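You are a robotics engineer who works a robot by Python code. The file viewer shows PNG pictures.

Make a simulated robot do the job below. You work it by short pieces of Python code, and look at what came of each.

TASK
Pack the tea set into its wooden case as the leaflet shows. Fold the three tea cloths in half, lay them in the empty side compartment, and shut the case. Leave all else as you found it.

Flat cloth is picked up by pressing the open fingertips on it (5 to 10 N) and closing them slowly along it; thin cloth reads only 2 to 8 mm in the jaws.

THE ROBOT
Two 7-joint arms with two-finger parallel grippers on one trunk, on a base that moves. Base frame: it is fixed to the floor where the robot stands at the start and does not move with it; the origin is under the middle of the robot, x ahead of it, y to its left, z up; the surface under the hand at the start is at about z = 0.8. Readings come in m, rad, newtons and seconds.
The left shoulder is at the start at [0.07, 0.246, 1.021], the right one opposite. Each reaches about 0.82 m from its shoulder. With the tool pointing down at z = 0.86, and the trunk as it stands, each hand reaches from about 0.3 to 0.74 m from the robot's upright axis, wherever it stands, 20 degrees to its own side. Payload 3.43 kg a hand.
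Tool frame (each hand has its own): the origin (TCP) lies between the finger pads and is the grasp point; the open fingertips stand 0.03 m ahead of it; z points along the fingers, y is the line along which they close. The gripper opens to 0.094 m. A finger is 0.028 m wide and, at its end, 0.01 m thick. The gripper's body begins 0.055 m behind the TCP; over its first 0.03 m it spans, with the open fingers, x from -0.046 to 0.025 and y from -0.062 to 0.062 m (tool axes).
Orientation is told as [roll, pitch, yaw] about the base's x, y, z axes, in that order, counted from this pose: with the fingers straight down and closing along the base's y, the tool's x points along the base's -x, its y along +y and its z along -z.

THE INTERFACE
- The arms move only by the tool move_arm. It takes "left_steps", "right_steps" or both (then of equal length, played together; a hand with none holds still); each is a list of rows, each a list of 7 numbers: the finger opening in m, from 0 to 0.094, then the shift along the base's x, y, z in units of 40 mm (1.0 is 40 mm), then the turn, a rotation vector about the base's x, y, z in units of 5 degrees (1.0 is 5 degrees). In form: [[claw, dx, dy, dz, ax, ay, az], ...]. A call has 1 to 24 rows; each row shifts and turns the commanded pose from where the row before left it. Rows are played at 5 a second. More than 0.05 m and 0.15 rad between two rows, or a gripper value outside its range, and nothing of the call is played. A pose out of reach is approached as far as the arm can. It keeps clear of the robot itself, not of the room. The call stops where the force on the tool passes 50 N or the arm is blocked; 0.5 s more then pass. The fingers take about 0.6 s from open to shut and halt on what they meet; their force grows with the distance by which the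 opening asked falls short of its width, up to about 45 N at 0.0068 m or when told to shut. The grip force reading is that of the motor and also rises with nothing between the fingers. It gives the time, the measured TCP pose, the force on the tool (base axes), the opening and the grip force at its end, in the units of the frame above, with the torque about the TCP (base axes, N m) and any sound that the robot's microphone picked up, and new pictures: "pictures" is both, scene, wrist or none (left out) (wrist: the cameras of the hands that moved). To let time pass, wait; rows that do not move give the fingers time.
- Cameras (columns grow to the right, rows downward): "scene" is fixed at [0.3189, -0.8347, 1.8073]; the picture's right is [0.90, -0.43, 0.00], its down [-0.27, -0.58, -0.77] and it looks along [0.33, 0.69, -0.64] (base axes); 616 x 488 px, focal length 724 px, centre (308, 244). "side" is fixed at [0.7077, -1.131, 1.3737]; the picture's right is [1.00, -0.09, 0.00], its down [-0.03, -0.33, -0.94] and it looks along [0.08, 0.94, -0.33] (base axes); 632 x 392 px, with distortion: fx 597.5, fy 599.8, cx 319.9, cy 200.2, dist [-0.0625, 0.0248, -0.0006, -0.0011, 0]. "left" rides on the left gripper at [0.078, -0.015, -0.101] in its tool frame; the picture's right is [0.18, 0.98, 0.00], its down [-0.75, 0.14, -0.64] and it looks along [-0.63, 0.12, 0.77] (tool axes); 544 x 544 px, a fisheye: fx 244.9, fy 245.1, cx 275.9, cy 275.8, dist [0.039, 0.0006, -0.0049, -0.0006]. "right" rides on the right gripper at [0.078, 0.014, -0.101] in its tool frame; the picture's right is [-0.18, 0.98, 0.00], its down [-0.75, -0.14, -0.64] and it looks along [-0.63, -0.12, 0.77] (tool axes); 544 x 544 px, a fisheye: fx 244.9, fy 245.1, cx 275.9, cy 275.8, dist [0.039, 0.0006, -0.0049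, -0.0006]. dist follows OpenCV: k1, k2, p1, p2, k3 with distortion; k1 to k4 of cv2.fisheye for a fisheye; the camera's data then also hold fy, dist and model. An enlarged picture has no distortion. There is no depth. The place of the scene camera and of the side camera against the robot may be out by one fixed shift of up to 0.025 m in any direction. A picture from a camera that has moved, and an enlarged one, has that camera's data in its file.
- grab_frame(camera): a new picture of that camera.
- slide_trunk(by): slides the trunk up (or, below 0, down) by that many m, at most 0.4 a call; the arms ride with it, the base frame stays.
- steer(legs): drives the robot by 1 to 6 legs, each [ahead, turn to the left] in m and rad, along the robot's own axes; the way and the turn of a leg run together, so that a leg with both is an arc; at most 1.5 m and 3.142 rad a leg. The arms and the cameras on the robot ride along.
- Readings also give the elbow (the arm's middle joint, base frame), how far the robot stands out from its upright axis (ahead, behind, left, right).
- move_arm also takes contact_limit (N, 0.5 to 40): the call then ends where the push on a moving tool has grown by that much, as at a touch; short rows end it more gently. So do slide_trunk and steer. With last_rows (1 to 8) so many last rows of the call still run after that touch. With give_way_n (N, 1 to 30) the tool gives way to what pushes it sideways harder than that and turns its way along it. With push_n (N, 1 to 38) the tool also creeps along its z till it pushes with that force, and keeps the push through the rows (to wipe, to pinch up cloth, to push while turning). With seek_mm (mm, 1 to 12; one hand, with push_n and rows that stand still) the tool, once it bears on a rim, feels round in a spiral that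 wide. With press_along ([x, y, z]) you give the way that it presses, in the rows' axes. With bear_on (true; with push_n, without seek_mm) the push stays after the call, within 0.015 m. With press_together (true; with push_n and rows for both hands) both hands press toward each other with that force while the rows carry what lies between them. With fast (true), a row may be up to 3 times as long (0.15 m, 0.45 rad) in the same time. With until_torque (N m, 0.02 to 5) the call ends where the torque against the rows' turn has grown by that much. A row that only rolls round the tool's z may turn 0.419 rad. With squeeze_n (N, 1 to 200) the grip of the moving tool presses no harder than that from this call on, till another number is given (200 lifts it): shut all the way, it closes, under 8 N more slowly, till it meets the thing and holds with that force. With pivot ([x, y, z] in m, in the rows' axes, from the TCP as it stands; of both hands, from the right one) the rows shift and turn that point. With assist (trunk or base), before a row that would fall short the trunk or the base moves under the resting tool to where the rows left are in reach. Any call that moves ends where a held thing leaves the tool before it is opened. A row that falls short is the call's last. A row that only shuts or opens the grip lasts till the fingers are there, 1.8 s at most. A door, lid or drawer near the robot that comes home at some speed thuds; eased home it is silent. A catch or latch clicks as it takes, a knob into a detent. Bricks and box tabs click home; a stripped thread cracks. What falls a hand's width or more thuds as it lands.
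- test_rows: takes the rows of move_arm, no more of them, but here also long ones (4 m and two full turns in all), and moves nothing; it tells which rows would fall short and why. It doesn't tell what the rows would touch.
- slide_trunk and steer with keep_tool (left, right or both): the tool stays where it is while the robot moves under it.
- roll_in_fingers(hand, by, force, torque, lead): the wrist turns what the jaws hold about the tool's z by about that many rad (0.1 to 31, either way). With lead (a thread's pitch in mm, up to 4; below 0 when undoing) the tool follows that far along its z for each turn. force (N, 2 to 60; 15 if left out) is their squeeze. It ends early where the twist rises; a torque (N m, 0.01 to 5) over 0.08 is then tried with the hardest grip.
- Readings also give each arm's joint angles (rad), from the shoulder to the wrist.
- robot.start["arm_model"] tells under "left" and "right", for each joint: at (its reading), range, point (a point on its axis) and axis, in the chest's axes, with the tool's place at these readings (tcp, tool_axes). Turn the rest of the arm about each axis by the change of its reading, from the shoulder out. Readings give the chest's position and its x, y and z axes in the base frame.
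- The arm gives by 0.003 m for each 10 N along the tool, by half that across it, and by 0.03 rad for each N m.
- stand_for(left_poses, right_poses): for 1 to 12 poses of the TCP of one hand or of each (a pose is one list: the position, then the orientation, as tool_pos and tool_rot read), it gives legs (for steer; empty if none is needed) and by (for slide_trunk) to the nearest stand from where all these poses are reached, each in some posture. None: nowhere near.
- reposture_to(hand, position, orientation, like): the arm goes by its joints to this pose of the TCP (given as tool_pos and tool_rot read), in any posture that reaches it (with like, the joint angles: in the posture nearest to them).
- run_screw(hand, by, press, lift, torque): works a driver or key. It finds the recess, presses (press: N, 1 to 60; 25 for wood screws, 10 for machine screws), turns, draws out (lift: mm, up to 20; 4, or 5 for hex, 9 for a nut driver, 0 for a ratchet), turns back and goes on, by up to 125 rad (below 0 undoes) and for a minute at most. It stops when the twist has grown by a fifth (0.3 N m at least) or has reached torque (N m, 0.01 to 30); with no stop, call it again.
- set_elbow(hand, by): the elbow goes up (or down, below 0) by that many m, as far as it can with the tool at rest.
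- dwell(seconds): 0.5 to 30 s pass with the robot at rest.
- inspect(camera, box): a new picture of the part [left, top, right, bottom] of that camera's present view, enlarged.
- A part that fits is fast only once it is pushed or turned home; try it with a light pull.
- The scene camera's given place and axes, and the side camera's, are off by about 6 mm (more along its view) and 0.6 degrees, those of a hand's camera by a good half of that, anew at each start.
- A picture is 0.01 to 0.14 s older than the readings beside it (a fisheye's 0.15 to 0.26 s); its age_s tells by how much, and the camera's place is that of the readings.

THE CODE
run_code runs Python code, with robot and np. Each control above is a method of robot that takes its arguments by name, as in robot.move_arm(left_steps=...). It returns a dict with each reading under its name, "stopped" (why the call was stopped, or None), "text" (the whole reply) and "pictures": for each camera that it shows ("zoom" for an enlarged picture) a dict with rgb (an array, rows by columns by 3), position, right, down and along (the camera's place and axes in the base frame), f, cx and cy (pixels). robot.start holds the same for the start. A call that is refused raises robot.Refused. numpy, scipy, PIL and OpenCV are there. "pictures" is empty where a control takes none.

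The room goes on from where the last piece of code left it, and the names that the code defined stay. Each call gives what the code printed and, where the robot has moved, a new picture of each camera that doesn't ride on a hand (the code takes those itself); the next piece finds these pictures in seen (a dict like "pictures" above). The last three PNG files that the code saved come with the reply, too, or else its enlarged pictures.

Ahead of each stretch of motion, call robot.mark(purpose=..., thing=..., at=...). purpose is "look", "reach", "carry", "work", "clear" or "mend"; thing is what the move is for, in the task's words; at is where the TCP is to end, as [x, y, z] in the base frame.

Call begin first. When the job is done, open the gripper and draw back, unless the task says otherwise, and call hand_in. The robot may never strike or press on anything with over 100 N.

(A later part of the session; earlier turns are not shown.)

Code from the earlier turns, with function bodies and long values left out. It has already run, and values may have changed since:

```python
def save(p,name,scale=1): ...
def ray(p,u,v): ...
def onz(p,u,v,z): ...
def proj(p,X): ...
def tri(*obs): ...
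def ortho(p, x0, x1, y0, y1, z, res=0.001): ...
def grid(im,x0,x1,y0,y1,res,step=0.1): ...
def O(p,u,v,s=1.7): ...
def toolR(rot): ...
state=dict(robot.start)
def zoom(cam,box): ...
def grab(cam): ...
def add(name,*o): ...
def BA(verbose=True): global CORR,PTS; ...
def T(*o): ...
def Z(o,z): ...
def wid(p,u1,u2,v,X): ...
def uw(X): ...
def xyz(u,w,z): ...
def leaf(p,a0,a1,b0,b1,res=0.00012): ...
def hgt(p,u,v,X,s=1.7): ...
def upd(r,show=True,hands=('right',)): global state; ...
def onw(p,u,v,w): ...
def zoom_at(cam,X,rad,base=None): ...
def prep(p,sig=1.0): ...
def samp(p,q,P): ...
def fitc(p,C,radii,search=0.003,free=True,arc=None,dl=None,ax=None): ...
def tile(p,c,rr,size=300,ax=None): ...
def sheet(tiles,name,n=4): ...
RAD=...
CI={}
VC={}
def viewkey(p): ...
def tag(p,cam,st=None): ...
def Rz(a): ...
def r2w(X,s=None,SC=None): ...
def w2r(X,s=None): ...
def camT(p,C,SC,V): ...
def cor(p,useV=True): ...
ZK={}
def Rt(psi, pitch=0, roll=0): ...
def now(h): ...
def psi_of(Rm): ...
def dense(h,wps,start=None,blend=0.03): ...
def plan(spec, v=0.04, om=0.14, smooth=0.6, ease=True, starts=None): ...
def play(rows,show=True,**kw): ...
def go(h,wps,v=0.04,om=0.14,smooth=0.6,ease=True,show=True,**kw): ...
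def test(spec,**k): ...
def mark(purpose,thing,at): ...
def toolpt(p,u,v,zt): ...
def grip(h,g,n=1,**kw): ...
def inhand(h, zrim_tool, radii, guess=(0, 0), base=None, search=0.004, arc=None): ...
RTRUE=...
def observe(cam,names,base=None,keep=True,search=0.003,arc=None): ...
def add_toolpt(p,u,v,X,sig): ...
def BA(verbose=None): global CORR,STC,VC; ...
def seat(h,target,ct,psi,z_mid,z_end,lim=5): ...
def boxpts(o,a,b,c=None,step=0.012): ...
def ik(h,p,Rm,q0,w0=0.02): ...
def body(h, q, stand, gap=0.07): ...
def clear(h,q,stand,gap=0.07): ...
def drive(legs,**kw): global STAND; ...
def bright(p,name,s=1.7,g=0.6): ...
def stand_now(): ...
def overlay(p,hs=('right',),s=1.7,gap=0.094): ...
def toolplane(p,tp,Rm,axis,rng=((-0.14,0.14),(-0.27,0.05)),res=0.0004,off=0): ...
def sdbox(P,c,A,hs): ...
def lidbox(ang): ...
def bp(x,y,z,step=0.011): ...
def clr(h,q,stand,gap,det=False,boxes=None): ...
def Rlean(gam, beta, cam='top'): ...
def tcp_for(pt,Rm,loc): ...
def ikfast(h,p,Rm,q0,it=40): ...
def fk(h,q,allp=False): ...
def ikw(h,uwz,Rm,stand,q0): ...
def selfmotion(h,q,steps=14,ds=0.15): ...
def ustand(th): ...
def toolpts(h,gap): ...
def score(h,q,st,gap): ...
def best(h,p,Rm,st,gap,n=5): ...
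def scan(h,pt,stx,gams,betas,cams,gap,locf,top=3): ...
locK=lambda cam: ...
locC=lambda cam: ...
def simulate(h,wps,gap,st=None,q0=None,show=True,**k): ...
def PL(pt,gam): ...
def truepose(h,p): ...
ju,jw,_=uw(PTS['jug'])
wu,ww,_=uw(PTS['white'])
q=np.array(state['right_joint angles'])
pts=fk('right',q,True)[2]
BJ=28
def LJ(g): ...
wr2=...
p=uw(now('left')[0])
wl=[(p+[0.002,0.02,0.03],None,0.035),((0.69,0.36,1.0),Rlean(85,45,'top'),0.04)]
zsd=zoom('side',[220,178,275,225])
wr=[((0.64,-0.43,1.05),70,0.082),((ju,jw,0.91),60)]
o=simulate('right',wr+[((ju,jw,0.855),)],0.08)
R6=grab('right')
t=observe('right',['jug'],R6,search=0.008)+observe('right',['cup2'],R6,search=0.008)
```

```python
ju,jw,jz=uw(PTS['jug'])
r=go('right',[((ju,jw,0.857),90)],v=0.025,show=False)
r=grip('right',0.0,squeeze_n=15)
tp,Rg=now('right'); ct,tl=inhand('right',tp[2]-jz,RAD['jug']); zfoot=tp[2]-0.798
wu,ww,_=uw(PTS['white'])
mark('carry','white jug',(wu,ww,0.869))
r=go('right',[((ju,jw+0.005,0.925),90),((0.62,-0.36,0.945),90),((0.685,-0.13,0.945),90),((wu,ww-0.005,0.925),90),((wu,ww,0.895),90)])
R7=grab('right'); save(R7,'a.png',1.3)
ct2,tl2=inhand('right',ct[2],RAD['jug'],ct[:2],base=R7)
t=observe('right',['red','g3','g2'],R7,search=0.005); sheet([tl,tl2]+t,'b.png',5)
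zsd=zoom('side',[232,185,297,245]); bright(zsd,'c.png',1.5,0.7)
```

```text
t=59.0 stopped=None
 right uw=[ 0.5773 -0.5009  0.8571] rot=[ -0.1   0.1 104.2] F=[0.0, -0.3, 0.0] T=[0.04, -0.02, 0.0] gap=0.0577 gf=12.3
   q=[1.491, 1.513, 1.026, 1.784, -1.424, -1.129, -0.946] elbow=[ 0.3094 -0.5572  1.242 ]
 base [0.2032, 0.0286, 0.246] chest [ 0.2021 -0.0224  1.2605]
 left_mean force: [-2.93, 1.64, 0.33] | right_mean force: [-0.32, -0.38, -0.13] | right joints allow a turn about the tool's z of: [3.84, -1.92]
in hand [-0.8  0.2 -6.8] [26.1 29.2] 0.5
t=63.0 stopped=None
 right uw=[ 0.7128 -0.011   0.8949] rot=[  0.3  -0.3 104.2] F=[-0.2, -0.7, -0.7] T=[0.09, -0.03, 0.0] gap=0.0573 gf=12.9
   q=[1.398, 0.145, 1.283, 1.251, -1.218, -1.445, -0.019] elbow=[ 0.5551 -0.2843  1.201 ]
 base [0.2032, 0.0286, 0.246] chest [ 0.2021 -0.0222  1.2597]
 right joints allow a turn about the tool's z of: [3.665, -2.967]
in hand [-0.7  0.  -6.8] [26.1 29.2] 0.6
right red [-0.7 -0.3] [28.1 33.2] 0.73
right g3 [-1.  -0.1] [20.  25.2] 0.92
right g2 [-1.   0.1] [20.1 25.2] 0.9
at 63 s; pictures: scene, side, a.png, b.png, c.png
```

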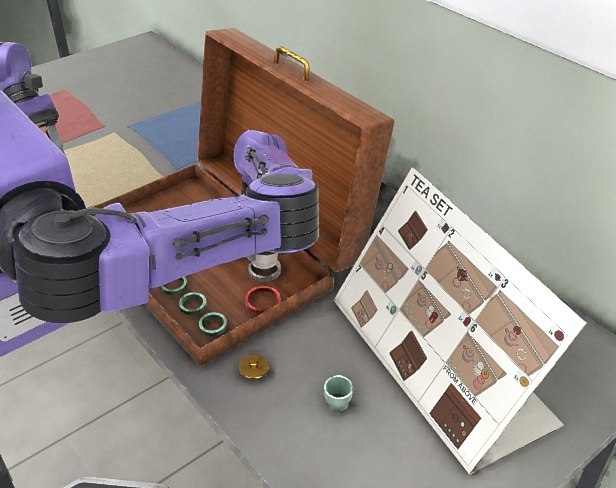

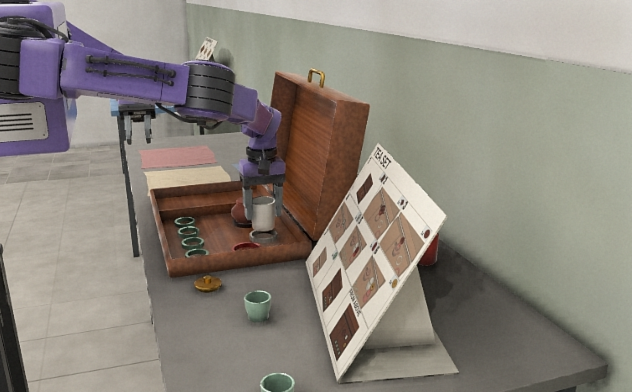

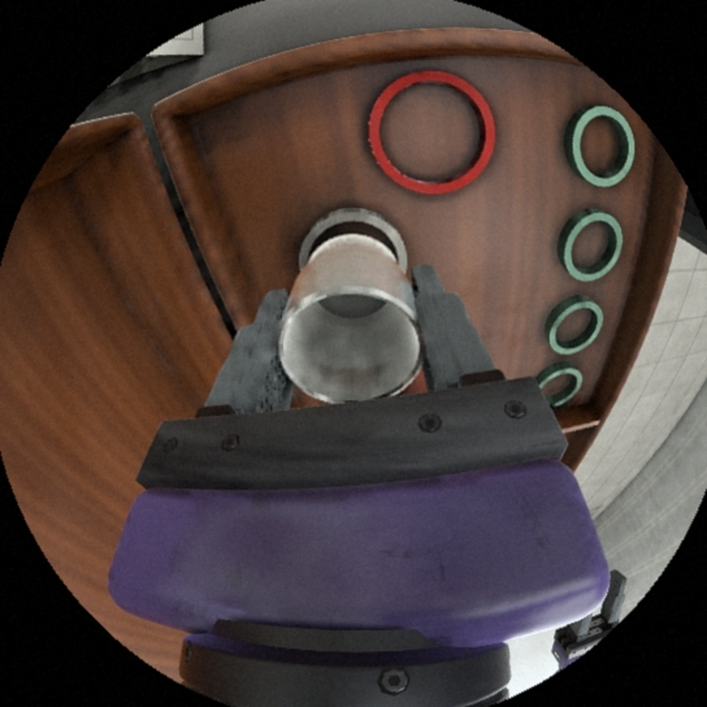

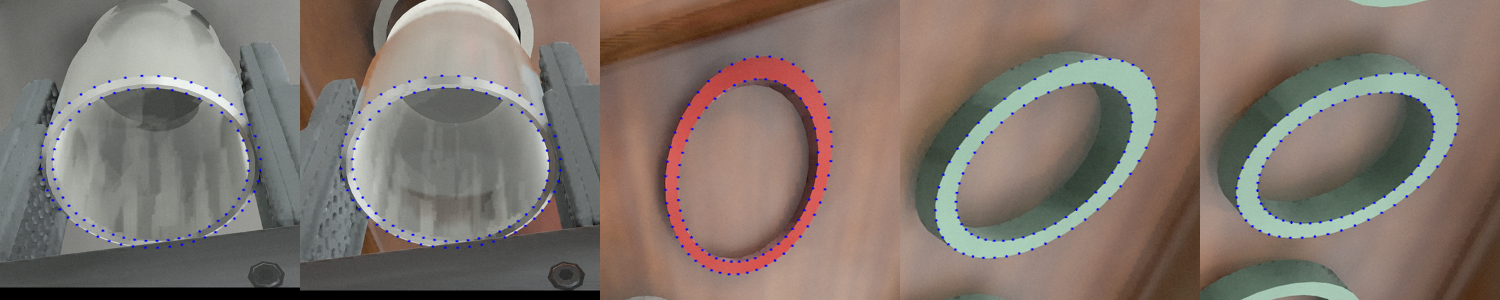

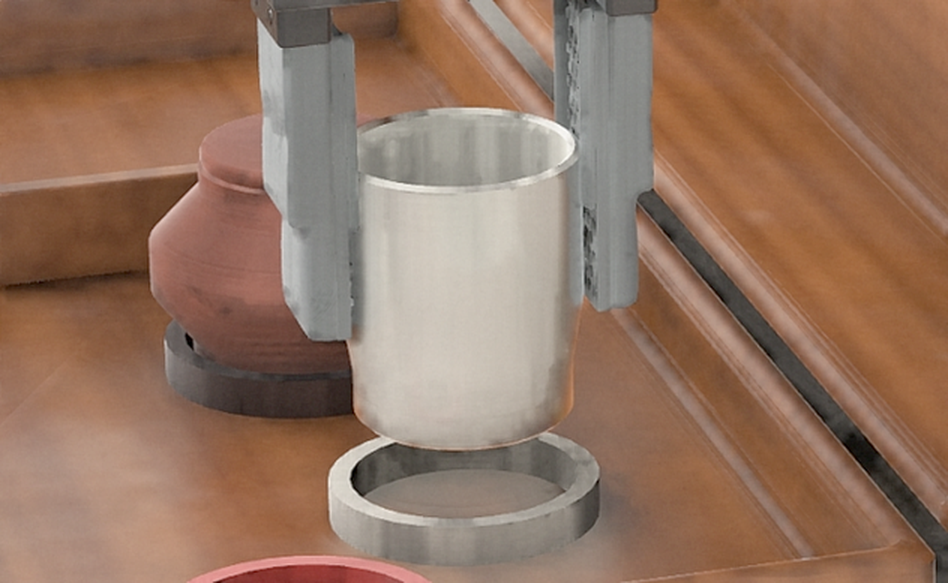

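```python
def seat2(h,view,target,foot,Rm,z_mid,z_end,lim=5,extra=(0,0)):
    # foot: the held thing's foot centre in tool axes; z_* are heights of that foot
    tt,Rtrue=truepose(h,view); tn,Rn=now(h); bias=uw(tt+Rtrue@foot)-uw(tn+Rn@foot); bias[2]=0
    T1=tcp_for([target[0]+extra[0],target[1]+extra[1],z_mid],Rm,foot)-bias; T2=T1+[0,0,z_end-z_mid]
    print('foot now',uw(tt+Rtrue@foot),'target',np.round(target,4),'bias',bias)
    r=go(h,[(T1,Rm),(T2,)],v=0.004,smooth=0.3,ease=False,contact_limit=lim)
    tn,Rn=now(h); print('foot after',uw(tn+Rn@foot)+bias); return r
BA(['white'])
foot=ct2+Rg.T@np.array([0,0,-(jz-0.7978)])
r=seat2('right',R7,uw(PTS['white']),foot,Rt(90),0.826,0.8075)
zsd=zoom('side',[232,185,297,245]); bright(zsd,'c.png',1.0,0.7)
```

```text
scene [ -2.    6.3 -22.6] [-0.85  0.16  0.16]
side [ -2.    1.4 -17.4] [-0.25 -0.29 -0.05]
left [-1.3  1.3  0.8] [-0.07  0.3   0.05]
right [-2.8  2.4 -0.6] [ 0.11 -0.12  0.02]
stands {1: array([-1.5, -2.1,  1.1]), 2: array([ 0. , -1.6,  1.1]), 3: array([-1.7, -1.4, -0.3])}
right [ 0.3  0.5  0.3  0.4 -0.6  0.2]
right [-0.   0.2  0.   0.  -0.   0.2]
right [-0.1 -0.1 -0.2  0.1  0.1  0. ]
white [ 0.7106 -0.0125  0.8194] [('ri', 0.1), ('sc', 0.0), ('si', 0.1), ('ri', 0.0), ('le', 0.3)]
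foot now [ 0.7104 -0.0109  0.8354] target [ 0.7106 -0.0125  0.8194] bias [0.0001 0.     0.    ]
t=65.5 stopped=stopped in row 8 (right hand): the force on the tool changed by as much as was asked; the commanded pose now lies on the row's line, as far along as the tool got
 right uw=[ 0.7126 -0.0121  0.869 ] rot=[  0.    0.1 104.2] F=[-0.5, -0.4, -0.2] T=[0.03, -0.07, 0.01] gap=0.0573 gf=13.1
   q=[1.361, 0.119, 1.25, 1.199, -1.255, -1.391, -0.051] elbow=[ 0.553  -0.2765  1.19  ]
 base [0.2032, 0.0286, 0.246] chest [ 0.2021 -0.0222  1.2596]
 right joints allow a turn about the tool's z of: [3.665, -2.967] | stopped in row 8 (right hand): the force on the tool changed by as much as was asked; the commanded pose now lies on the row's line, as far along as the tool got
foot after [ 0.7106 -0.0124  0.8097]
at 65 s; pictures: scene, side, c.png
```

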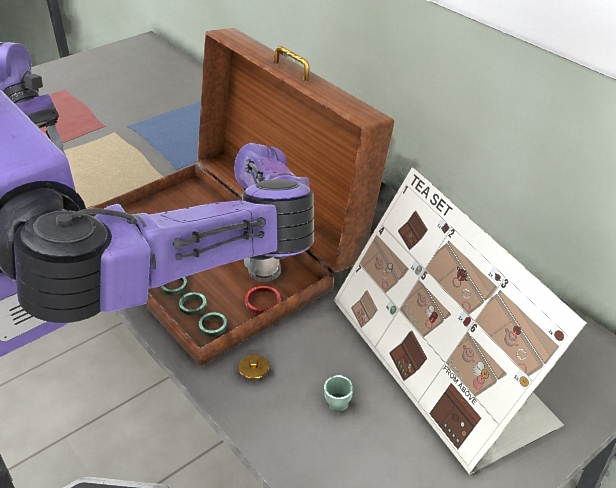

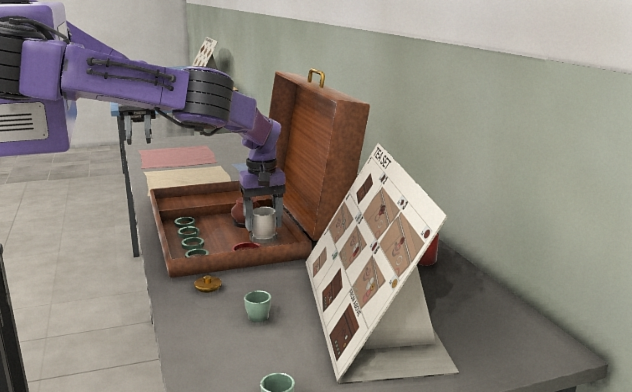

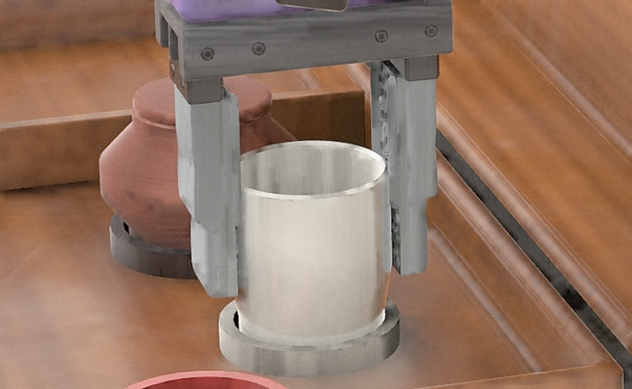

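```python
cd=uw(PTS['caddy']); p=uw(now('right')[0])
stx=(0.465,-0.024,0,1.26)
scan('right',[cd[0],cd[1],0.853],stx,(-90,),(0,8,15),('bottom',),0.075,lambda c:[0,0,0],3)
mark('clear','white jug',(p[0],p[1],0.93))
r=grip('right',0.078,show=False)
mark('reach','red caddy',(cd[0],cd[1],0.853))
wr=[((p[0],p[1],0.925),90),((0.70,-0.12,1.02),90),((0.735,-0.245,1.13),90,0.075)]
o=simulate('right',wr,None)
r=go('right',wr)
```

```text
stand [ 0.46 -0.02  0.    1.26]
   (0.039, -90, 15, 'bottom') [ 1.82  0.13  0.16  1.29  0.3  -0.65 -1.6 ] {'arm-leaf': 0.039, 'body-wall': 0.044, 'fin-wall': 0.048, 'arm-wall': 0.051}
   (0.038, -90, 8, 'bottom') [ 1.82  0.14  0.24  1.3  -0.08 -0.65 -1.27] {'arm-leaf': 0.038, 'body-wall': 0.044, 'fin-wall': 0.048, 'arm-wall': 0.051}
   (0.036, -90, 0, 'bottom') [ 1.83  0.05  0.21  1.29 -0.23 -0.68 -1.05] {'arm-leaf': 0.036, 'body-wall': 0.044, 'fin-wall': 0.048, 'arm-wall': 0.051}
sim: max err 0.0000 q end [ 1.86  0.82  1.36  1.64 -0.76 -1.9  -0.17] {'fin-case': (0.019, 0), 'fin-lid': (0.035, 0), 'body-lid': (0.043, 0), 'arm-lid': (0.071, 0), 'fin-leaf': (0.108, 4)}
t=68.9 stopped=None
 right uw=[ 0.7372 -0.2444  1.1307] rot=[ -0.4  -0.1 104.3] F=[-0.5, -0.6, -0.2] T=[0.07, -0.05, 0.0] gap=0.0744 gf=0.0
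   q=[1.862, 0.822, 1.363, 1.642, -0.77, -1.895, -0.173] elbow=[ 0.48   -0.4623  1.317 ]
 base [0.2032, 0.0286, 0.246] chest [ 0.2022 -0.0221  1.2599]
 right joints allow a turn about the tool's z of: [4.363, -3.491]
at 69 s; pictures: scene, side
```

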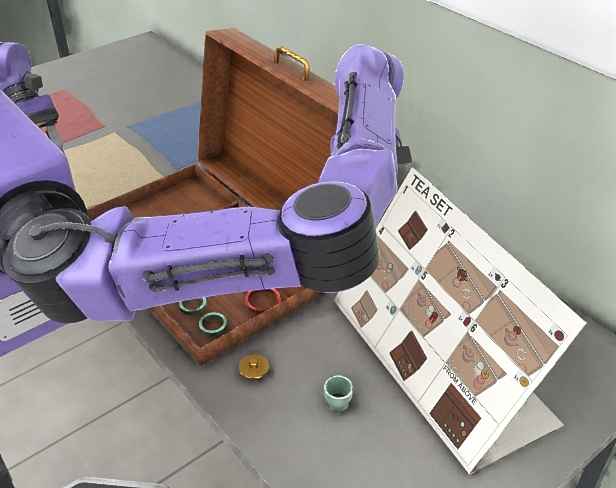

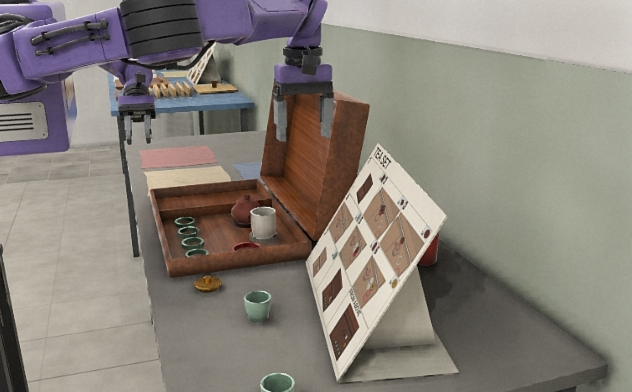

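```python
print(stand_now())
r=drive([[0.26,0]])
R8=grab('right'); bright(R8,'a.png',1.3,0.75); print(stand_now())
```

```text
(np.float64(0.2001434834500746), np.float64(-0.023074943389275036), np.float64(-0.35150616434267595), np.float64(1.2599))
t=71.2 stopped=None
 left uw=[0.7319 0.36   0.9999] rot=[ 0.2 45.1 99.3] F=[-2.2, 1.9, 0.0] T=[-0.15, -0.24, 0.16] gap=0.0384 gf=0.0
   q=[0.963, 2.014, 1.609, 2.098, 2.023, 1.375, -2.374] elbow=[0.4602 0.496  1.317 ]
 right uw=[ 0.998  -0.2504  1.1297] rot=[ -0.2  -0.1 103.9] F=[0.2, 0.0, -0.4] T=[0.0, 0.03, -0.02] gap=0.0744 gf=0.0
   q=[1.861, 0.822, 1.363, 1.642, -0.768, -1.897, -0.169] elbow=[ 0.7388 -0.4671  1.317 ]
 base [0.4545, 0.0882, 0.233] chest [ 0.4651 -0.0245  1.2599]
(np.float64(0.463020157940114), np.float64(-0.025585721965311205), np.float64(-0.7225609283726927), np.float64(1.2599))
at 71 s; pictures: scene, side, a.png
```

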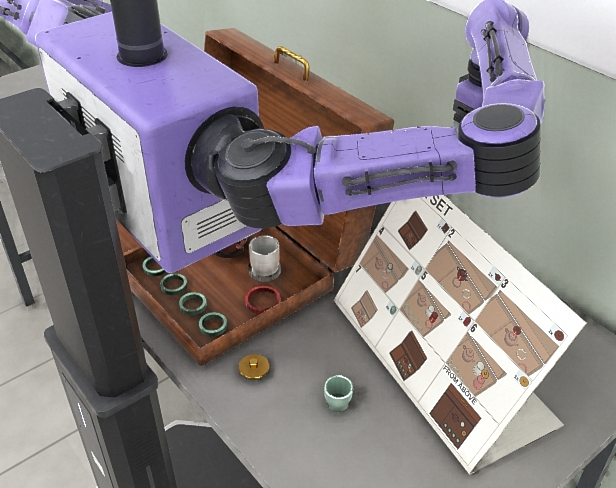

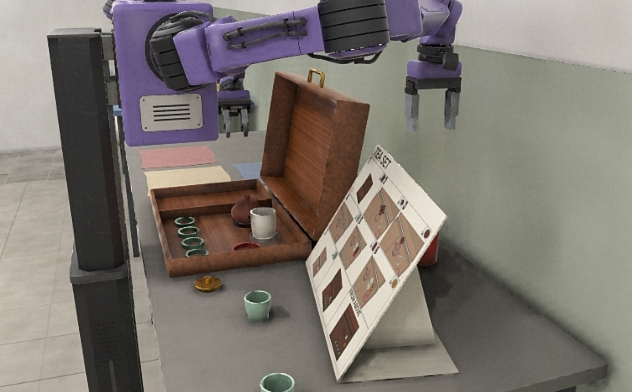

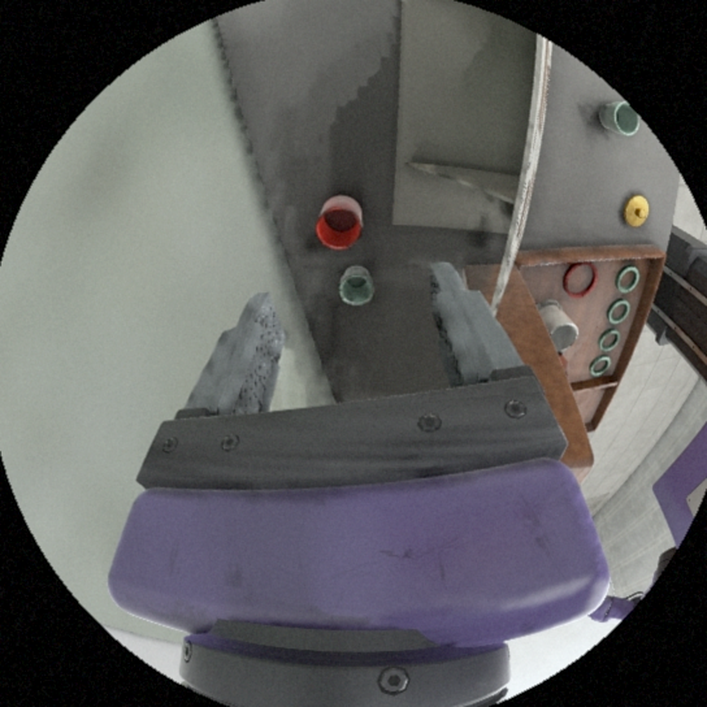

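```python
RAD['caddy']=[0.0249,0.0268]; 
t=observe('right',['caddy','cup3','red','g4'],R8,search=0.007); 
zc3=zoom('side',[415,225,450,275]); save(zc3,'a.png',1.2)
BA(['caddy','cup3','red'])
cd=uw(PTS['caddy'])
wr=[((cd[0],cd[1]-0.005,0.98),90),((cd[0],cd[1],0.905),90),((cd[0],cd[1],0.853),90)]
o=simulate('right',wr,0.075)
st=stand_now()
for x in sorted(selfmotion('right',o[-1][2],8,0.3),key=lambda x:x[2]):
    el=Rz(np.radians(st[2]))@fk('right',x,True)[2][3]+[st[0],st[1],st[3]]; print(x.round(2),el.round(3),clr('right',x,st,0.075,True))
```

```text
right caddy [2.  0.5] [24. 27.] 0.62
right cup3 [ 2.4 -1.3] [20.8 23.9] 0.66
right red [2.3 1.7] [28.1 33.1] 0.81
right g4 [1.6 2. ] [20.1 25.2] 0.99
scene [ -2.    6.3 -22.6] [-0.85  0.15  0.17]
side [ -1.9   1.5 -17.3] [-0.25 -0.29 -0.04]
left [-1.3  1.3  0.8] [-0.07  0.31  0.04]
right [-2.8  2.5 -0.6] [ 0.14 -0.13  0.01]
stands {1: array([-1.5, -2.2,  1.2]), 2: array([ 0.1, -1.7,  1.1]), 3: array([-1.7, -1.7,  0.1]), 4: array([-4.8, -4. ,  3.8])}
right [ 0.3  0.5  0.3  0.4 -0.6  0.1]
right [-0.   0.1  0.1  0.  -0.1  0.1]
right [-0.2 -0.1 -0.2  0.1  0.1  0. ]
caddy [ 1.0188 -0.2236  0.876 ] [('ri', 0.2), ('ri', 0.2)]
cup3 [ 1.0188 -0.1221  0.8399] [('ri', 0.4), ('ri', 0.3)]
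red [ 0.6557 -0.0804  0.8196] [('ri', 0.0), ('sc', 0.2), ('le', 0.1), ('ri', 0.3), ('le', 0.1), ('ri', 0.1), ('ri', 0.2)]
sim: max err 0.0000 q end [ 1.33  0.56  1.3   1.26 -1.29 -1.33 -0.45] {'arm-leaf': (0.005, 8), 'fin-leaf': (0.04, 1), 'body-leaf': (0.042, 3), 'body-wall': (0.046, 5), 'fin-wall': (0.051, 5)}
[ 1.84 -0.08  0.06  1.26  0.1  -0.67 -1.26] [ 0.813 -0.251  1.307] {'arm-leaf': 0.032, 'body-wall': 0.046, 'fin-wall': 0.051, 'arm-wall': 0.053}
[ 1.83  0.    0.17  1.26 -0.12 -0.68 -1.11] [ 0.815 -0.273  1.305] {'arm-leaf': 0.033, 'body-wall': 0.046, 'fin-wall': 0.051, 'arm-wall': 0.053}
[ 1.81  0.09  0.28  1.26 -0.34 -0.72 -0.98] [ 0.815 -0.296  1.3  ] {'arm-leaf': 0.033, 'body-wall': 0.046, 'fin-wall': 0.051, 'arm-wall': 0.053}
[ 1.77  0.19  0.41  1.26 -0.54 -0.78 -0.84] [ 0.813 -0.319  1.291] {'arm-leaf': 0.032, 'body-wall': 0.046, 'fin-wall': 0.051, 'arm-wall': 0.053}
[ 1.72  0.28  0.55  1.26 -0.73 -0.86 -0.73] [ 0.81  -0.342  1.278] {'arm-leaf': 0.03, 'body-wall': 0.046, 'fin-wall': 0.051, 'arm-wall': 0.053}
[ 1.65  0.37  0.71  1.26 -0.9  -0.97 -0.63] [ 0.804 -0.364  1.26 ] {'arm-leaf': 0.026, 'body-wall': 0.046, 'fin-wall': 0.051, 'arm-wall': 0.053}
[ 1.56  0.45  0.9   1.26 -1.05 -1.08 -0.55] [ 0.797 -0.382  1.239] {'arm-leaf': 0.022, 'body-wall': 0.046, 'fin-wall': 0.051, 'arm-wall': 0.053}
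[ 1.45  0.52  1.09  1.26 -1.17 -1.21 -0.49] [ 0.787 -0.397  1.214] {'arm-leaf': 0.014, 'body-wall': 0.046, 'fin-wall': 0.051, 'arm-wall': 0.053}
[ 1.33  0.56  1.3   1.26 -1.29 -1.33 -0.45] [ 0.777 -0.406  1.189] {'arm-leaf': 0.005, 'body-wall': 0.046, 'fin-wall': 0.051, 'arm-wall': 0.053}
[ 1.19  0.58  1.51  1.26 -1.39 -1.45 -0.43] [ 0.766 -0.41   1.163] {'arm-leaf': -0.007, 'body-wall': 0.046, 'fin-wall': 0.051, 'arm-wall': 0.053}
[ 1.06  0.57  1.73  1.26 -1.48 -1.57 -0.41] [ 0.754 -0.408  1.136] {'arm-leaf': -0.019, 'body-wall': 0.046, 'fin-wall': 0.051, 'arm-wall': 0.053}
[ 0.92  0.54  1.94  1.26 -1.58 -1.7  -0.41] [ 0.742 -0.402  1.11 ] {'arm-leaf': -0.031, 'body-wall': 0.046, 'fin-wall': 0.051, 'arm-wall': 0.053}
[ 0.8   0.48  2.16  1.26 -1.68 -1.81 -0.41] [ 0.729 -0.389  1.085] {'arm-leaf': -0.042, 'body-wall': 0.046, 'fin-wall': 0.051, 'arm-wall': 0.053}
[ 0.69  0.4   2.36  1.26 -1.8  -1.93 -0.44] [ 0.717 -0.37   1.061] {'arm-leaf': -0.043, 'body-wall': 0.046, 'fin-wall': 0.051, 'arm-wall': 0.053}
[ 0.6   0.31  2.55  1.26 -1.91 -2.02 -0.47] [ 0.707 -0.347  1.043] {'arm-leaf': -0.045, 'body-wall': 0.046, 'fin-wall': 0.051, 'arm-wall': 0.053}
at 71 s; pictures: a.png
```

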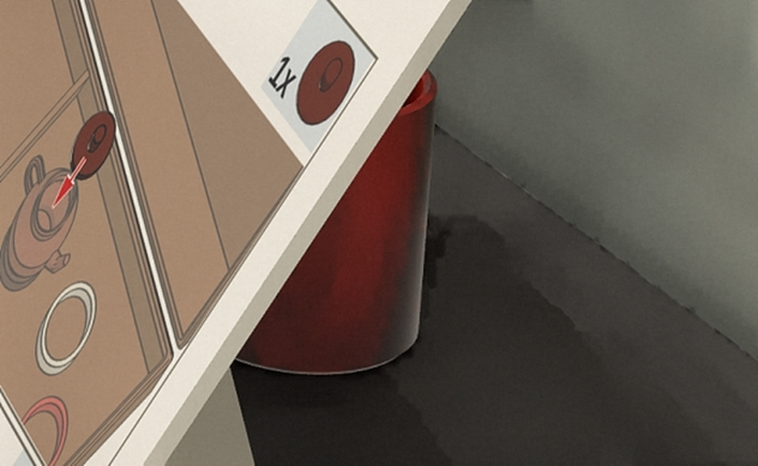

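```python
ZK['caddy']=(0.860,0.0007); RAD['caddy']=[0.024,0.027]; RTRUE['caddy']=0.0255
CI['caddy']=CI['caddy'][1:]
BA(); cd=uw(PTS['caddy']); print(cd)
q=np.array(state['right_joint angles']); st=stand_now()
wr=[((cd[0],cd[1]-0.005,0.98),90),((cd[0],cd[1],0.905),90),((cd[0],cd[1],0.853),90)]
for x in sorted(selfmotion('right',q,6,0.3),key=lambda x:x[2])[:7]:
    el=Rz(np.radians(st[2]))@fk('right',x,True)[2][3]+[st[0],st[1],st[3]]; print(el.round(3),end=' '); simulate('right',wr,0.075,q0=x)
```

```text
[ 1.0215 -0.2182  0.86  ]
[ 0.712 -0.354  1.471] sim: max err 0.0000 q end [ 1.79  0.11  0.32  1.25 -0.4  -0.75 -0.93] {'arm-leaf': (0.034, 8), 'fin-leaf': (0.041, 1), 'body-leaf': (0.043, 3), 'body-wall': (0.043, 6), 'fin-wall': (0.048, 5)}
[ 0.716 -0.385  1.453] sim: max err 0.0000 q end [ 1.75  0.21  0.46  1.25 -0.6  -0.81 -0.8 ] {'arm-leaf': (0.032, 8), 'fin-leaf': (0.041, 1), 'body-leaf': (0.043, 3), 'body-wall': (0.043, 6), 'fin-wall': (0.048, 5)}
[ 0.72  -0.412  1.429] sim: max err 0.0000 q end [ 1.7   0.3   0.6   1.25 -0.78 -0.9  -0.69] {'arm-leaf': (0.03, 8), 'fin-leaf': (0.041, 1), 'body-leaf': (0.043, 3), 'body-wall': (0.043, 6), 'fin-wall': (0.048, 5)}
[ 0.725 -0.435  1.402] sim: max err 0.0000 q end [ 1.63  0.38  0.76  1.25 -0.93 -1.   -0.6 ] {'arm-leaf': (0.027, 8), 'fin-leaf': (0.041, 1), 'body-leaf': (0.043, 3), 'body-wall': (0.043, 6), 'fin-wall': (0.048, 5)}
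[ 0.73  -0.451  1.374] sim: max err 0.0000 q end [ 1.54  0.45  0.93  1.25 -1.06 -1.11 -0.54] {'arm-leaf': (0.021, 8), 'fin-leaf': (0.041, 1), 'body-leaf': (0.043, 3), 'body-wall': (0.043, 6), 'fin-wall': (0.048, 5)}
[ 0.734 -0.462  1.345] sim: max err 0.0000 q end [ 1.44  0.51  1.11  1.25 -1.18 -1.22 -0.49] {'arm-leaf': (0.014, 8), 'fin-leaf': (0.041, 1), 'body-leaf': (0.043, 3), 'body-wall': (0.043, 6), 'fin-wall': (0.048, 5)}
[ 0.738 -0.468  1.317] sim: max err 0.0000 q end [ 1.32  0.54  1.3   1.25 -1.28 -1.33 -0.45] {'arm-leaf': (0.006, 8), 'fin-leaf': (0.041, 1), 'body-leaf': (0.043, 3), 'body-wall': (0.043, 6), 'fin-wall': (0.048, 5)}
at 71 s; pictures: none, as the robot has not moved
```

```python
r=upd(robot.set_elbow(hand='right',by=0.125))
o=simulate('right',wr,0.075)
if min(min(x[3].values()) for x in o)>0.022:
    r=go('right',wr[:2],v=0.035)
    R9=grab('right'); bright(R9,'a.png',1.3,0.75)
    t=observe('right',['caddy'],R9,search=0.005); sheet(t,'b.png',1)
    BA(); print(uw(PTS['caddy']),uw(now('right')[0]),clr('right',np.array(state['right_joint angles']),stand_now(),0.075,True))
    simulate('right',wr[2:],0.075)
```

```text
t=72.7 stopped=None
 right uw=[ 0.9965 -0.2498  1.1306] rot=[ -0.3  -0.1 103.9] F=[-0.4, -0.7, -0.2] T=[0.09, -0.05, 0.02] gap=0.0744 gf=0.2
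   q=[2.429, 0.494, 0.545, 1.642, -0.417, -1.335, -0.632] elbow=[ 0.7192 -0.3981  1.442 ]
 base [0.4545, 0.0882, 0.233] chest [ 0.4633 -0.0238  1.26  ]
sim: max err 0.0000 q end [ 1.72  0.25  0.53  1.24 -0.69 -0.86 -0.75] {'arm-leaf': (0.031, 8), 'fin-leaf': (0.04, 1), 'body-leaf': (0.043, 3), 'body-wall': (0.043, 6), 'fin-wall': (0.048, 5)}
t=74.9 stopped=None
 right uw=[ 1.0255 -0.2192  0.9046] rot=[  0.2   0.  103.9] F=[-0.2, -0.3, -0.4] T=[0.03, -0.01, 0.01] gap=0.0744 gf=0.0
   q=[1.868, 0.281, 0.522, 1.349, -0.641, -0.918, -0.724] elbow=[ 0.8069 -0.341   1.318 ]
 base [0.4545, 0.0882, 0.233] chest [ 0.4633 -0.0246  1.2602]
 right joints allow a turn about the tool's z of: [4.538, -2.618]
right caddy [-2.7 -0. ] [24.2 27.2] 0.64
[ 1.0216 -0.2181  0.8604] [ 1.0232 -0.2187  0.9046] {'body-wall': 0.041, 'fin-wall': 0.046, 'arm-wall': 0.048, 'arm-leaf': 0.063}
sim: max err 0.0000 q end [ 1.73  0.24  0.52  1.25 -0.68 -0.85 -0.75] {'arm-leaf': (0.031, 2), 'body-wall': (0.042, 0), 'fin-wall': (0.047, 0), 'arm-wall': (0.049, 0)}
at 75 s; pictures: scene, side, a.png, b.png
```

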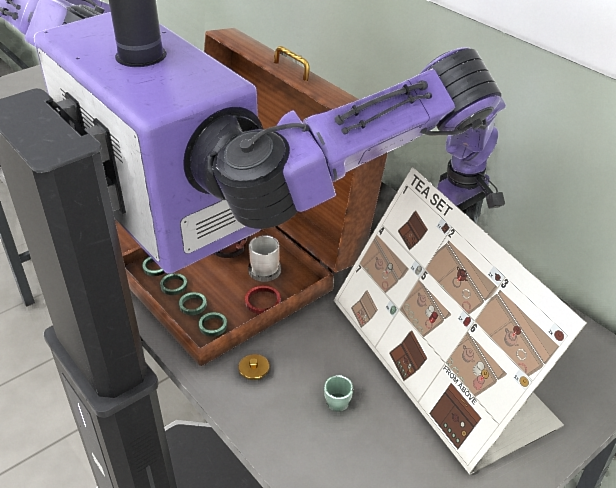

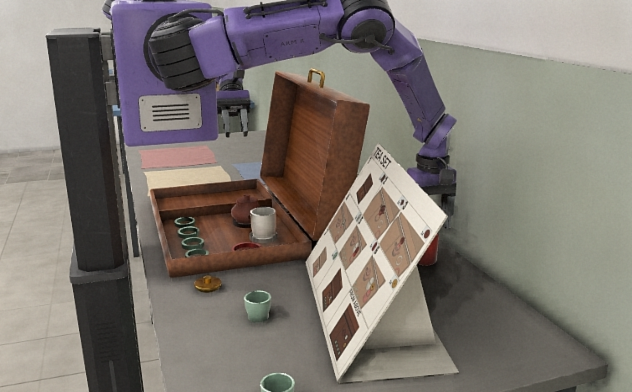

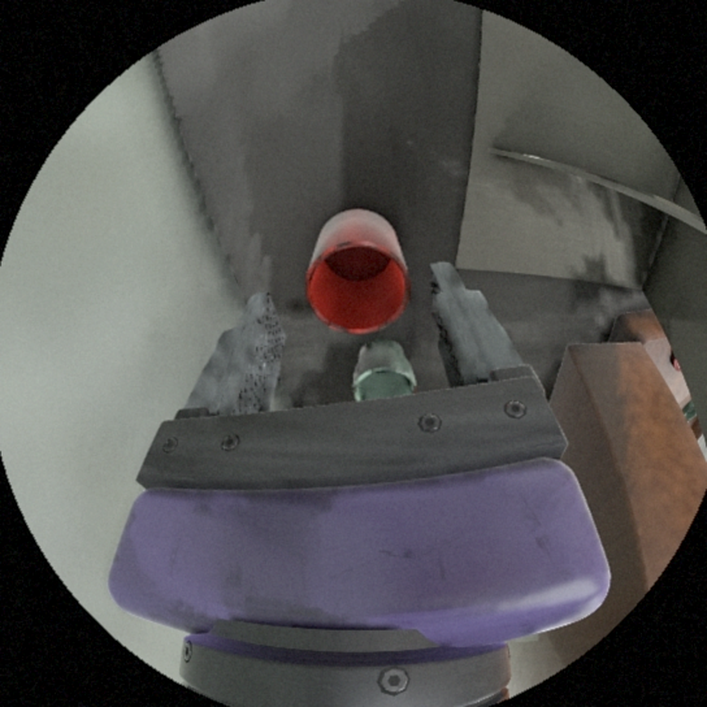

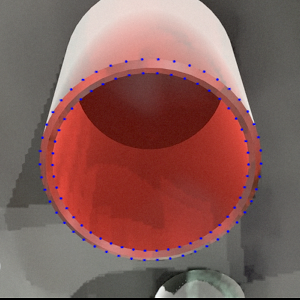

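```python
def aim(h,view,X):
    # world target corrected by this view's own offset
    return np.array(X)-(uw(truepose(h,view)[0])-uw(now(h)[0]))*[1,1,0]
cd=uw(PTS['caddy']); a=aim('right',R9,[cd[0],cd[1],0.854]); print(a)
r=go('right',[(a,90)],v=0.025,show=False)
r=grip('right',0.0,squeeze_n=15)
tp,Rg=now('right'); ct,tl=inhand('right',tp[2]-0.860,RAD['caddy'])
ru,rw,_=uw(PTS['red'])
mark('carry','red caddy',(ru,rw,0.866))
wr=[((a[0],a[1],0.93),90),((1.01,-0.235,1.06),90),((0.985,-0.245,1.16),90)]
o=simulate('right',wr,0.054)
r=go('right',wr,v=0.035)
ct1,tl1=inhand('right',ct[2],RAD['caddy'],ct[:2]); sheet([tl,tl1],'b.png',2)
```

```text
[ 1.0205 -0.2179  0.854 ]
t=78.0 stopped=None
 right uw=[ 1.0232 -0.2183  0.8539] rot=[ -0.1   0.2 103.9] F=[-0.6, 0.1, -0.3] T=[-0.01, 0.0, 0.0] gap=0.0527 gf=14.2
   q=[1.74, 0.237, 0.504, 1.255, -0.67, -0.84, -0.752] elbow=[ 0.815  -0.3296  1.283 ]
 base [0.4545, 0.0882, 0.233] chest [ 0.4634 -0.0245  1.2602]
 left_mean force: [-2.92, 1.97, 0.2] | right_mean force: [-0.18, -0.31, -0.26] | right joints allow a turn about the tool's z of: [4.538, -2.443]
in hand [-1.5 -0.2 -6.1] [24.5 27.6] 0.57
sim: max err 0.0000 q end [ 2.51  0.48  0.54  1.66 -0.34 -1.39 -0.62] {'body-leaf': (0.042, 3), 'arm-leaf': (0.043, 0), 'body-wall': (0.044, 0), 'arm-wall': (0.051, 0), 'fin-leaf': (0.052, 5)}
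t=80.7 stopped=None
 right uw=[ 0.9866 -0.2453  1.1602] rot=[  0.    0.  103.9] F=[0.0, -0.3, -1.0] T=[0.04, 0.01, -0.02] gap=0.0527 gf=14.1
   q=[2.505, 0.489, 0.545, 1.662, -0.349, -1.401, -0.611] elbow=[ 0.7053 -0.3957  1.456 ]
 base [0.4545, 0.0882, 0.233] chest [ 0.4636 -0.0247  1.26  ]
 right joints allow a turn about the tool's z of: [3.84, -3.491]
in hand [-1.5 -0.2 -6.1] [24.4 27.6] 0.65
at 81 s; pictures: scene, side, b.png
```

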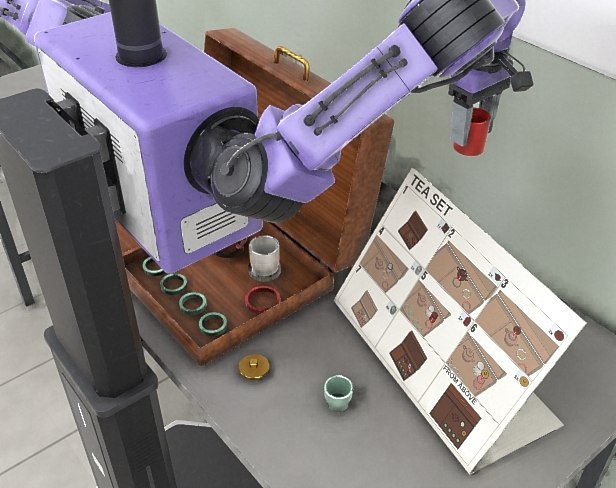

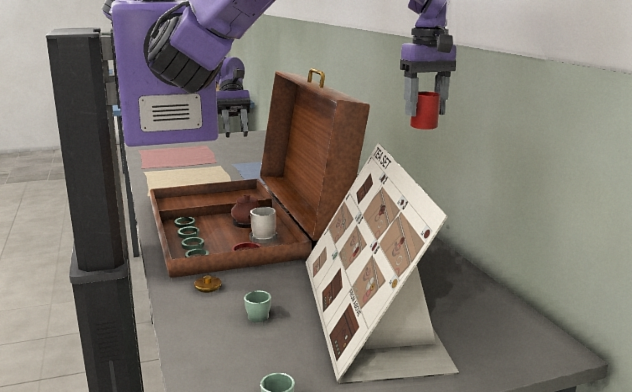

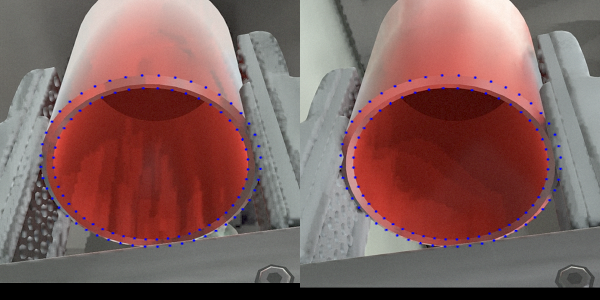

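```python
def inhand2(h,ct,name,base=None,k=1.005):
    base=base or grab(h)
    c,tl=inhand(h,ct[2],RAD[name],ct[:2],base=base); s=k*np.mean(RAD[name])/LASTR[0].mean()
    tp,Rm=now(h); cam=Rm.T@(cor(base,False)['position']-tp); c=cam+(c-cam)*s; print('  scaled',(c*1000).round(1)); return c,tl
LASTR=[None]
def inhand(h,zrim_tool,radii,guess=(0,0),base=None,search=0.004,arc=None):
    base=base or grab(h); tp,Rm=now(h); C=tp+Rm@np.array([guess[0],guess[1],zrim_tool])
    z=zoom_at(h,C,radii[-1]*1.35,base); sv=VC.pop(viewkey(z),None)
    ax=(Rm[:,0],Rm[:,1]); c,rr,s=fitc(z,C,radii,search,ax=ax,arc=arc); tl=tile(z,c,rr,ax=ax); LASTR[0]=rr
    if sv is not None: VC[viewkey(z)]=sv
    ct=Rm.T@(c-tp); print('in hand',(ct*1000).round(1),(rr*1000).round(1),round(s,2)); return ct,tl
r=drive([[-0.26,0]])
wr=[((0.68,-0.16,1.02),90),((ru,rw-0.004,0.93),90),((ru,rw,0.893),90)]
o=simulate('right',wr,0.054)
r=go('right',wr)
R10=grab('right'); save(R10,'a.png',1.3)
ct2,tl2=inhand2('right',ct,'caddy',R10)
t=observe('right',['g4','g3'],R10,search=0.008); 
BA(['red']); sheet([tl2]+t,'b.png',3)
zsd=zoom('side',[215,195,280,255]); bright(zsd,'c.png',1.3,0.7)
```

```text
t=82.7 stopped=None
 left uw=[0.4754 0.3636 0.9996] rot=[ 0.2 45.1 99.6] F=[-3.1, 1.8, 0.1] T=[-0.14, -0.3, 0.28] gap=0.0384 gf=0.0
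   q=[0.963, 2.014, 1.609, 2.098, 2.023, 1.375, -2.374] elbow=[0.2019 0.4987 1.3159]
 right uw=[ 0.7339 -0.2405  1.1588] rot=[  0.2  -0.1 104.1] F=[0.0, 0.0, -1.6] T=[0.0, 0.0, 0.0] gap=0.0527 gf=14.0
   q=[2.503, 0.487, 0.545, 1.662, -0.347, -1.401, -0.611] elbow=[ 0.4514 -0.3922  1.456 ]
 base [0.2066, 0.0328, 0.241] chest [ 0.2102 -0.0219  1.26  ]
sim: max err 0.0000 q end [ 2.   -0.05  0.52  1.68 -0.76 -0.66 -0.28] {'fin-case': (0.025, 9), 'body-lid': (0.093, 2), 'fin-lid': (0.099, 3), 'fin-leaf': (0.11, 9), 'arm-lid': (0.125, 3)}
t=85.1 stopped=None
 right uw=[ 0.6564 -0.0783  0.8944] rot=[  0.1  -0.1 104.1] F=[0.2, -0.2, -0.9] T=[0.03, 0.03, 0.0] gap=0.0527 gf=13.5
   q=[2.004, -0.051, 0.513, 1.686, -0.75, -0.656, -0.297] elbow=[ 0.5482 -0.2423  1.357 ]
 base [0.2066, 0.0328, 0.241] chest [ 0.2073 -0.022   1.2596]
 right joints allow a turn about the tool's z of: [1.745, -3.142]
in hand [-1.3 -0.2 -6.1] [24.3 27.3] 0.63
  scaled [-0.8 -0.1 -6.7]
right g4 [-0.8 -1.2] [19.9 25. ] 0.98
right g3 [-1.1 -1.7] [19.9 25. ] 0.91
scene [ -2.    6.4 -22.6] [-0.85  0.15  0.17]
side [ -1.7   1.5 -17.3] [-0.25 -0.3  -0.04]
left [-1.4  1.3  0.9] [-0.07  0.32  0.03]
right [-2.8  2.4 -0.5] [ 0.1  -0.12 -0.  ]
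stands {1: array([-1.5, -2.1,  1.2]), 2: array([ 0. , -1.5,  0.8]), 3: array([-1.7, -1.5,  0.2]), 4: array([-2.5, -3.4,  5.3]), 5: array([-1.2, -2.5,  1.8])}
right [ 0.   0.2  0.   0.  -0.   0.1]
right [-0.2 -0.1 -0.2  0.   0.1  0. ]
right [ 1.1  0.  -0.2  0.  -0.3 -0. ]
red [ 0.6557 -0.0802  0.8195] [('ri', 0.0), ('sc', 0.2), ('le', 0.1), ('ri', 0.3), ('le', 0.1), ('ri', 0.1), ('ri', 0.3)]
at 85 s; pictures: scene, side, a.png, b.png, c.png
```

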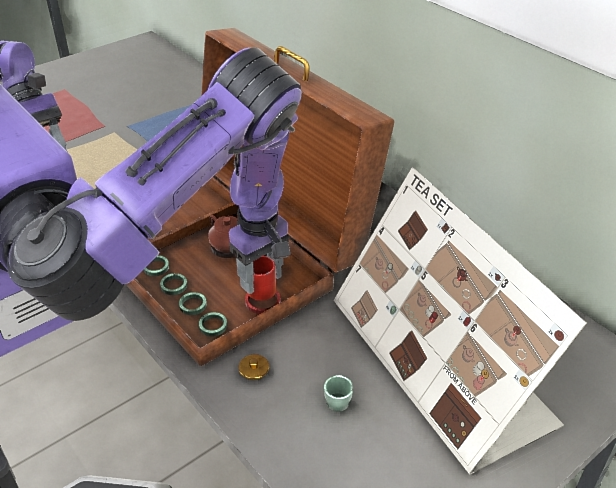

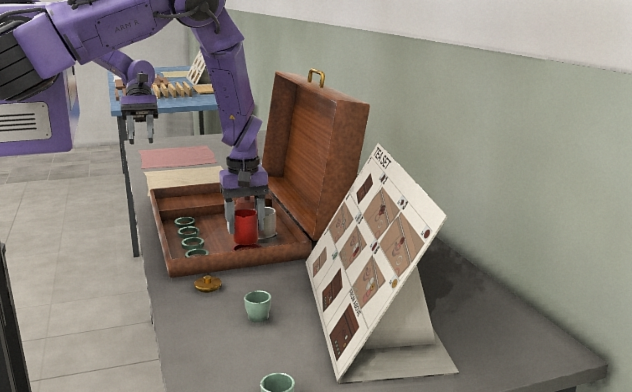

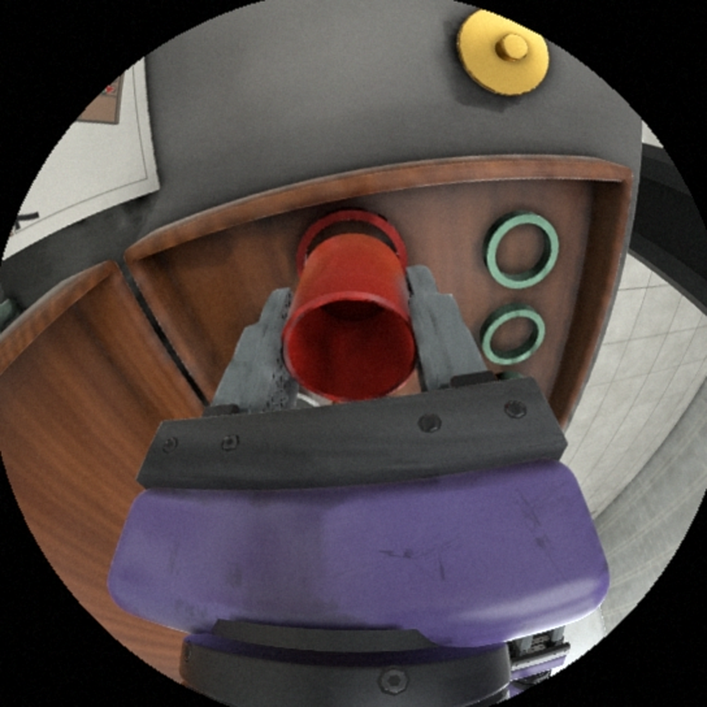

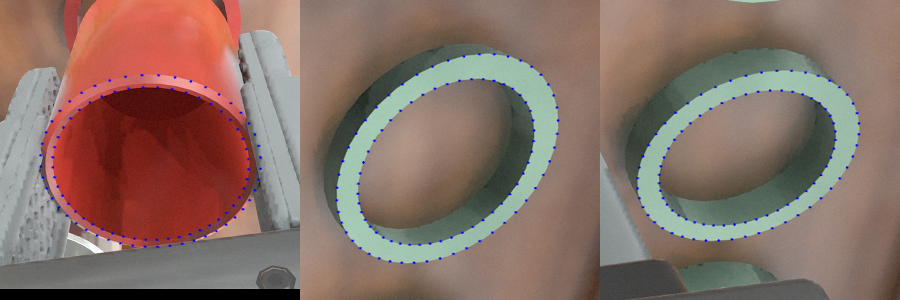

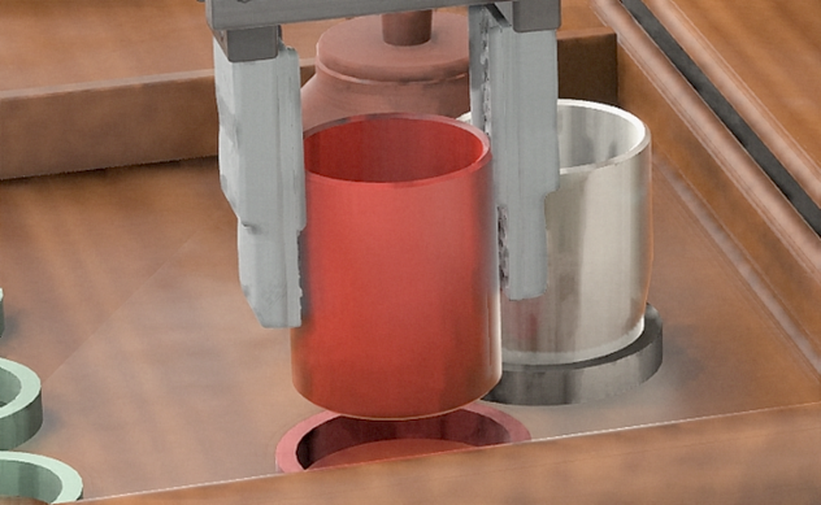

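```python
foot=ct2+Rg.T@np.array([0,0,-0.063])
tt,Rtrue=truepose('right',R10); F_=tt+Rtrue@foot
z=zoom_at('right',PTS['red'],0.042,R10); a0=14.24-90
c1,r1,s1=fitc(z,PTS['red'],RAD['red'],0.002,free=False,arc=[(a0-60,a0+60)])
c2,r2,s2=fitc(z,F_,[0.0268],0.002,free=False,arc=[(a0-55,a0+55)])
print('ring',uw(c1),uw(PTS['red']),'foot',uw(c2),uw(F_)); sheet([tile(z,c1,r1,400),tile(z,c2,r2,400)],'b.png',2)
print('side px',proj(cor(zsd),[F_,PTS['red']])*1.3)
```

```text
ring [ 0.6554 -0.0802  0.8195] [ 0.6557 -0.0802  0.8195] foot [ 0.6548 -0.0791  0.8385] [ 0.6546 -0.0785  0.8385]
side px [[395.9709 377.6536]
 [404.2104 447.1834]]
at 85 s; pictures: b.png
```

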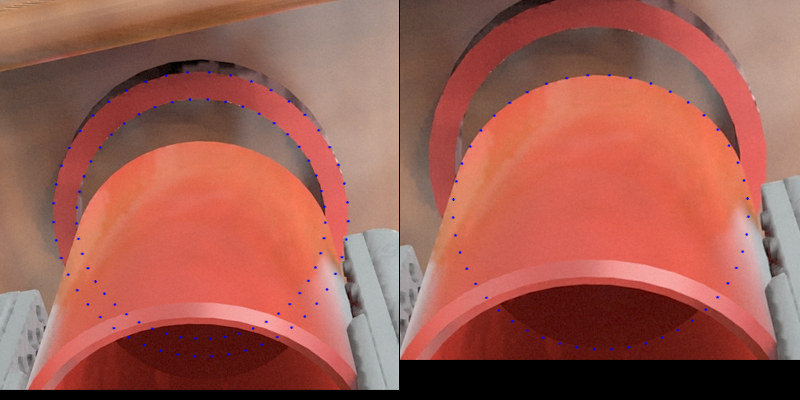

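```python
r=seat2('right',R10,uw(PTS['red']),foot,Rt(90),0.826,0.8075,extra=(-0.0002,0.0003))
zsd=zoom('scene',[230,255,300,325]); bright(zsd,'c.png',1.0,0.7)
```

```text
foot now [ 0.6546 -0.0785  0.8385] target [ 0.6557 -0.0802  0.8195] bias [-0.  0.  0.]
t=87.5 stopped=stopped in row 8 (right hand): the force on the tool changed by as much as was asked; the commanded pose now lies on the row's line, as far along as the tool got
 right uw=[ 0.6572 -0.0795  0.8659] rot=[ -0.2   0.3 104.1] F=[-0.2, -0.8, 0.6] T=[0.04, -0.02, 0.01] gap=0.0527 gf=13.7
   q=[1.934, -0.091, 0.475, 1.632, -0.778, -0.609, -0.297] elbow=[ 0.5531 -0.2312  1.337 ]
 base [0.2066, 0.0328, 0.241] chest [ 0.2074 -0.0218  1.2596]
 right joints allow a turn about the tool's z of: [1.745, -2.967] | stopped in row 8 (right hand): the force on the tool changed by as much as was asked; the commanded pose now lies on the row's line, as far along as the tool got
foot after [ 0.6557 -0.0801  0.8096]
at 88 s; pictures: scene, side, c.png
```

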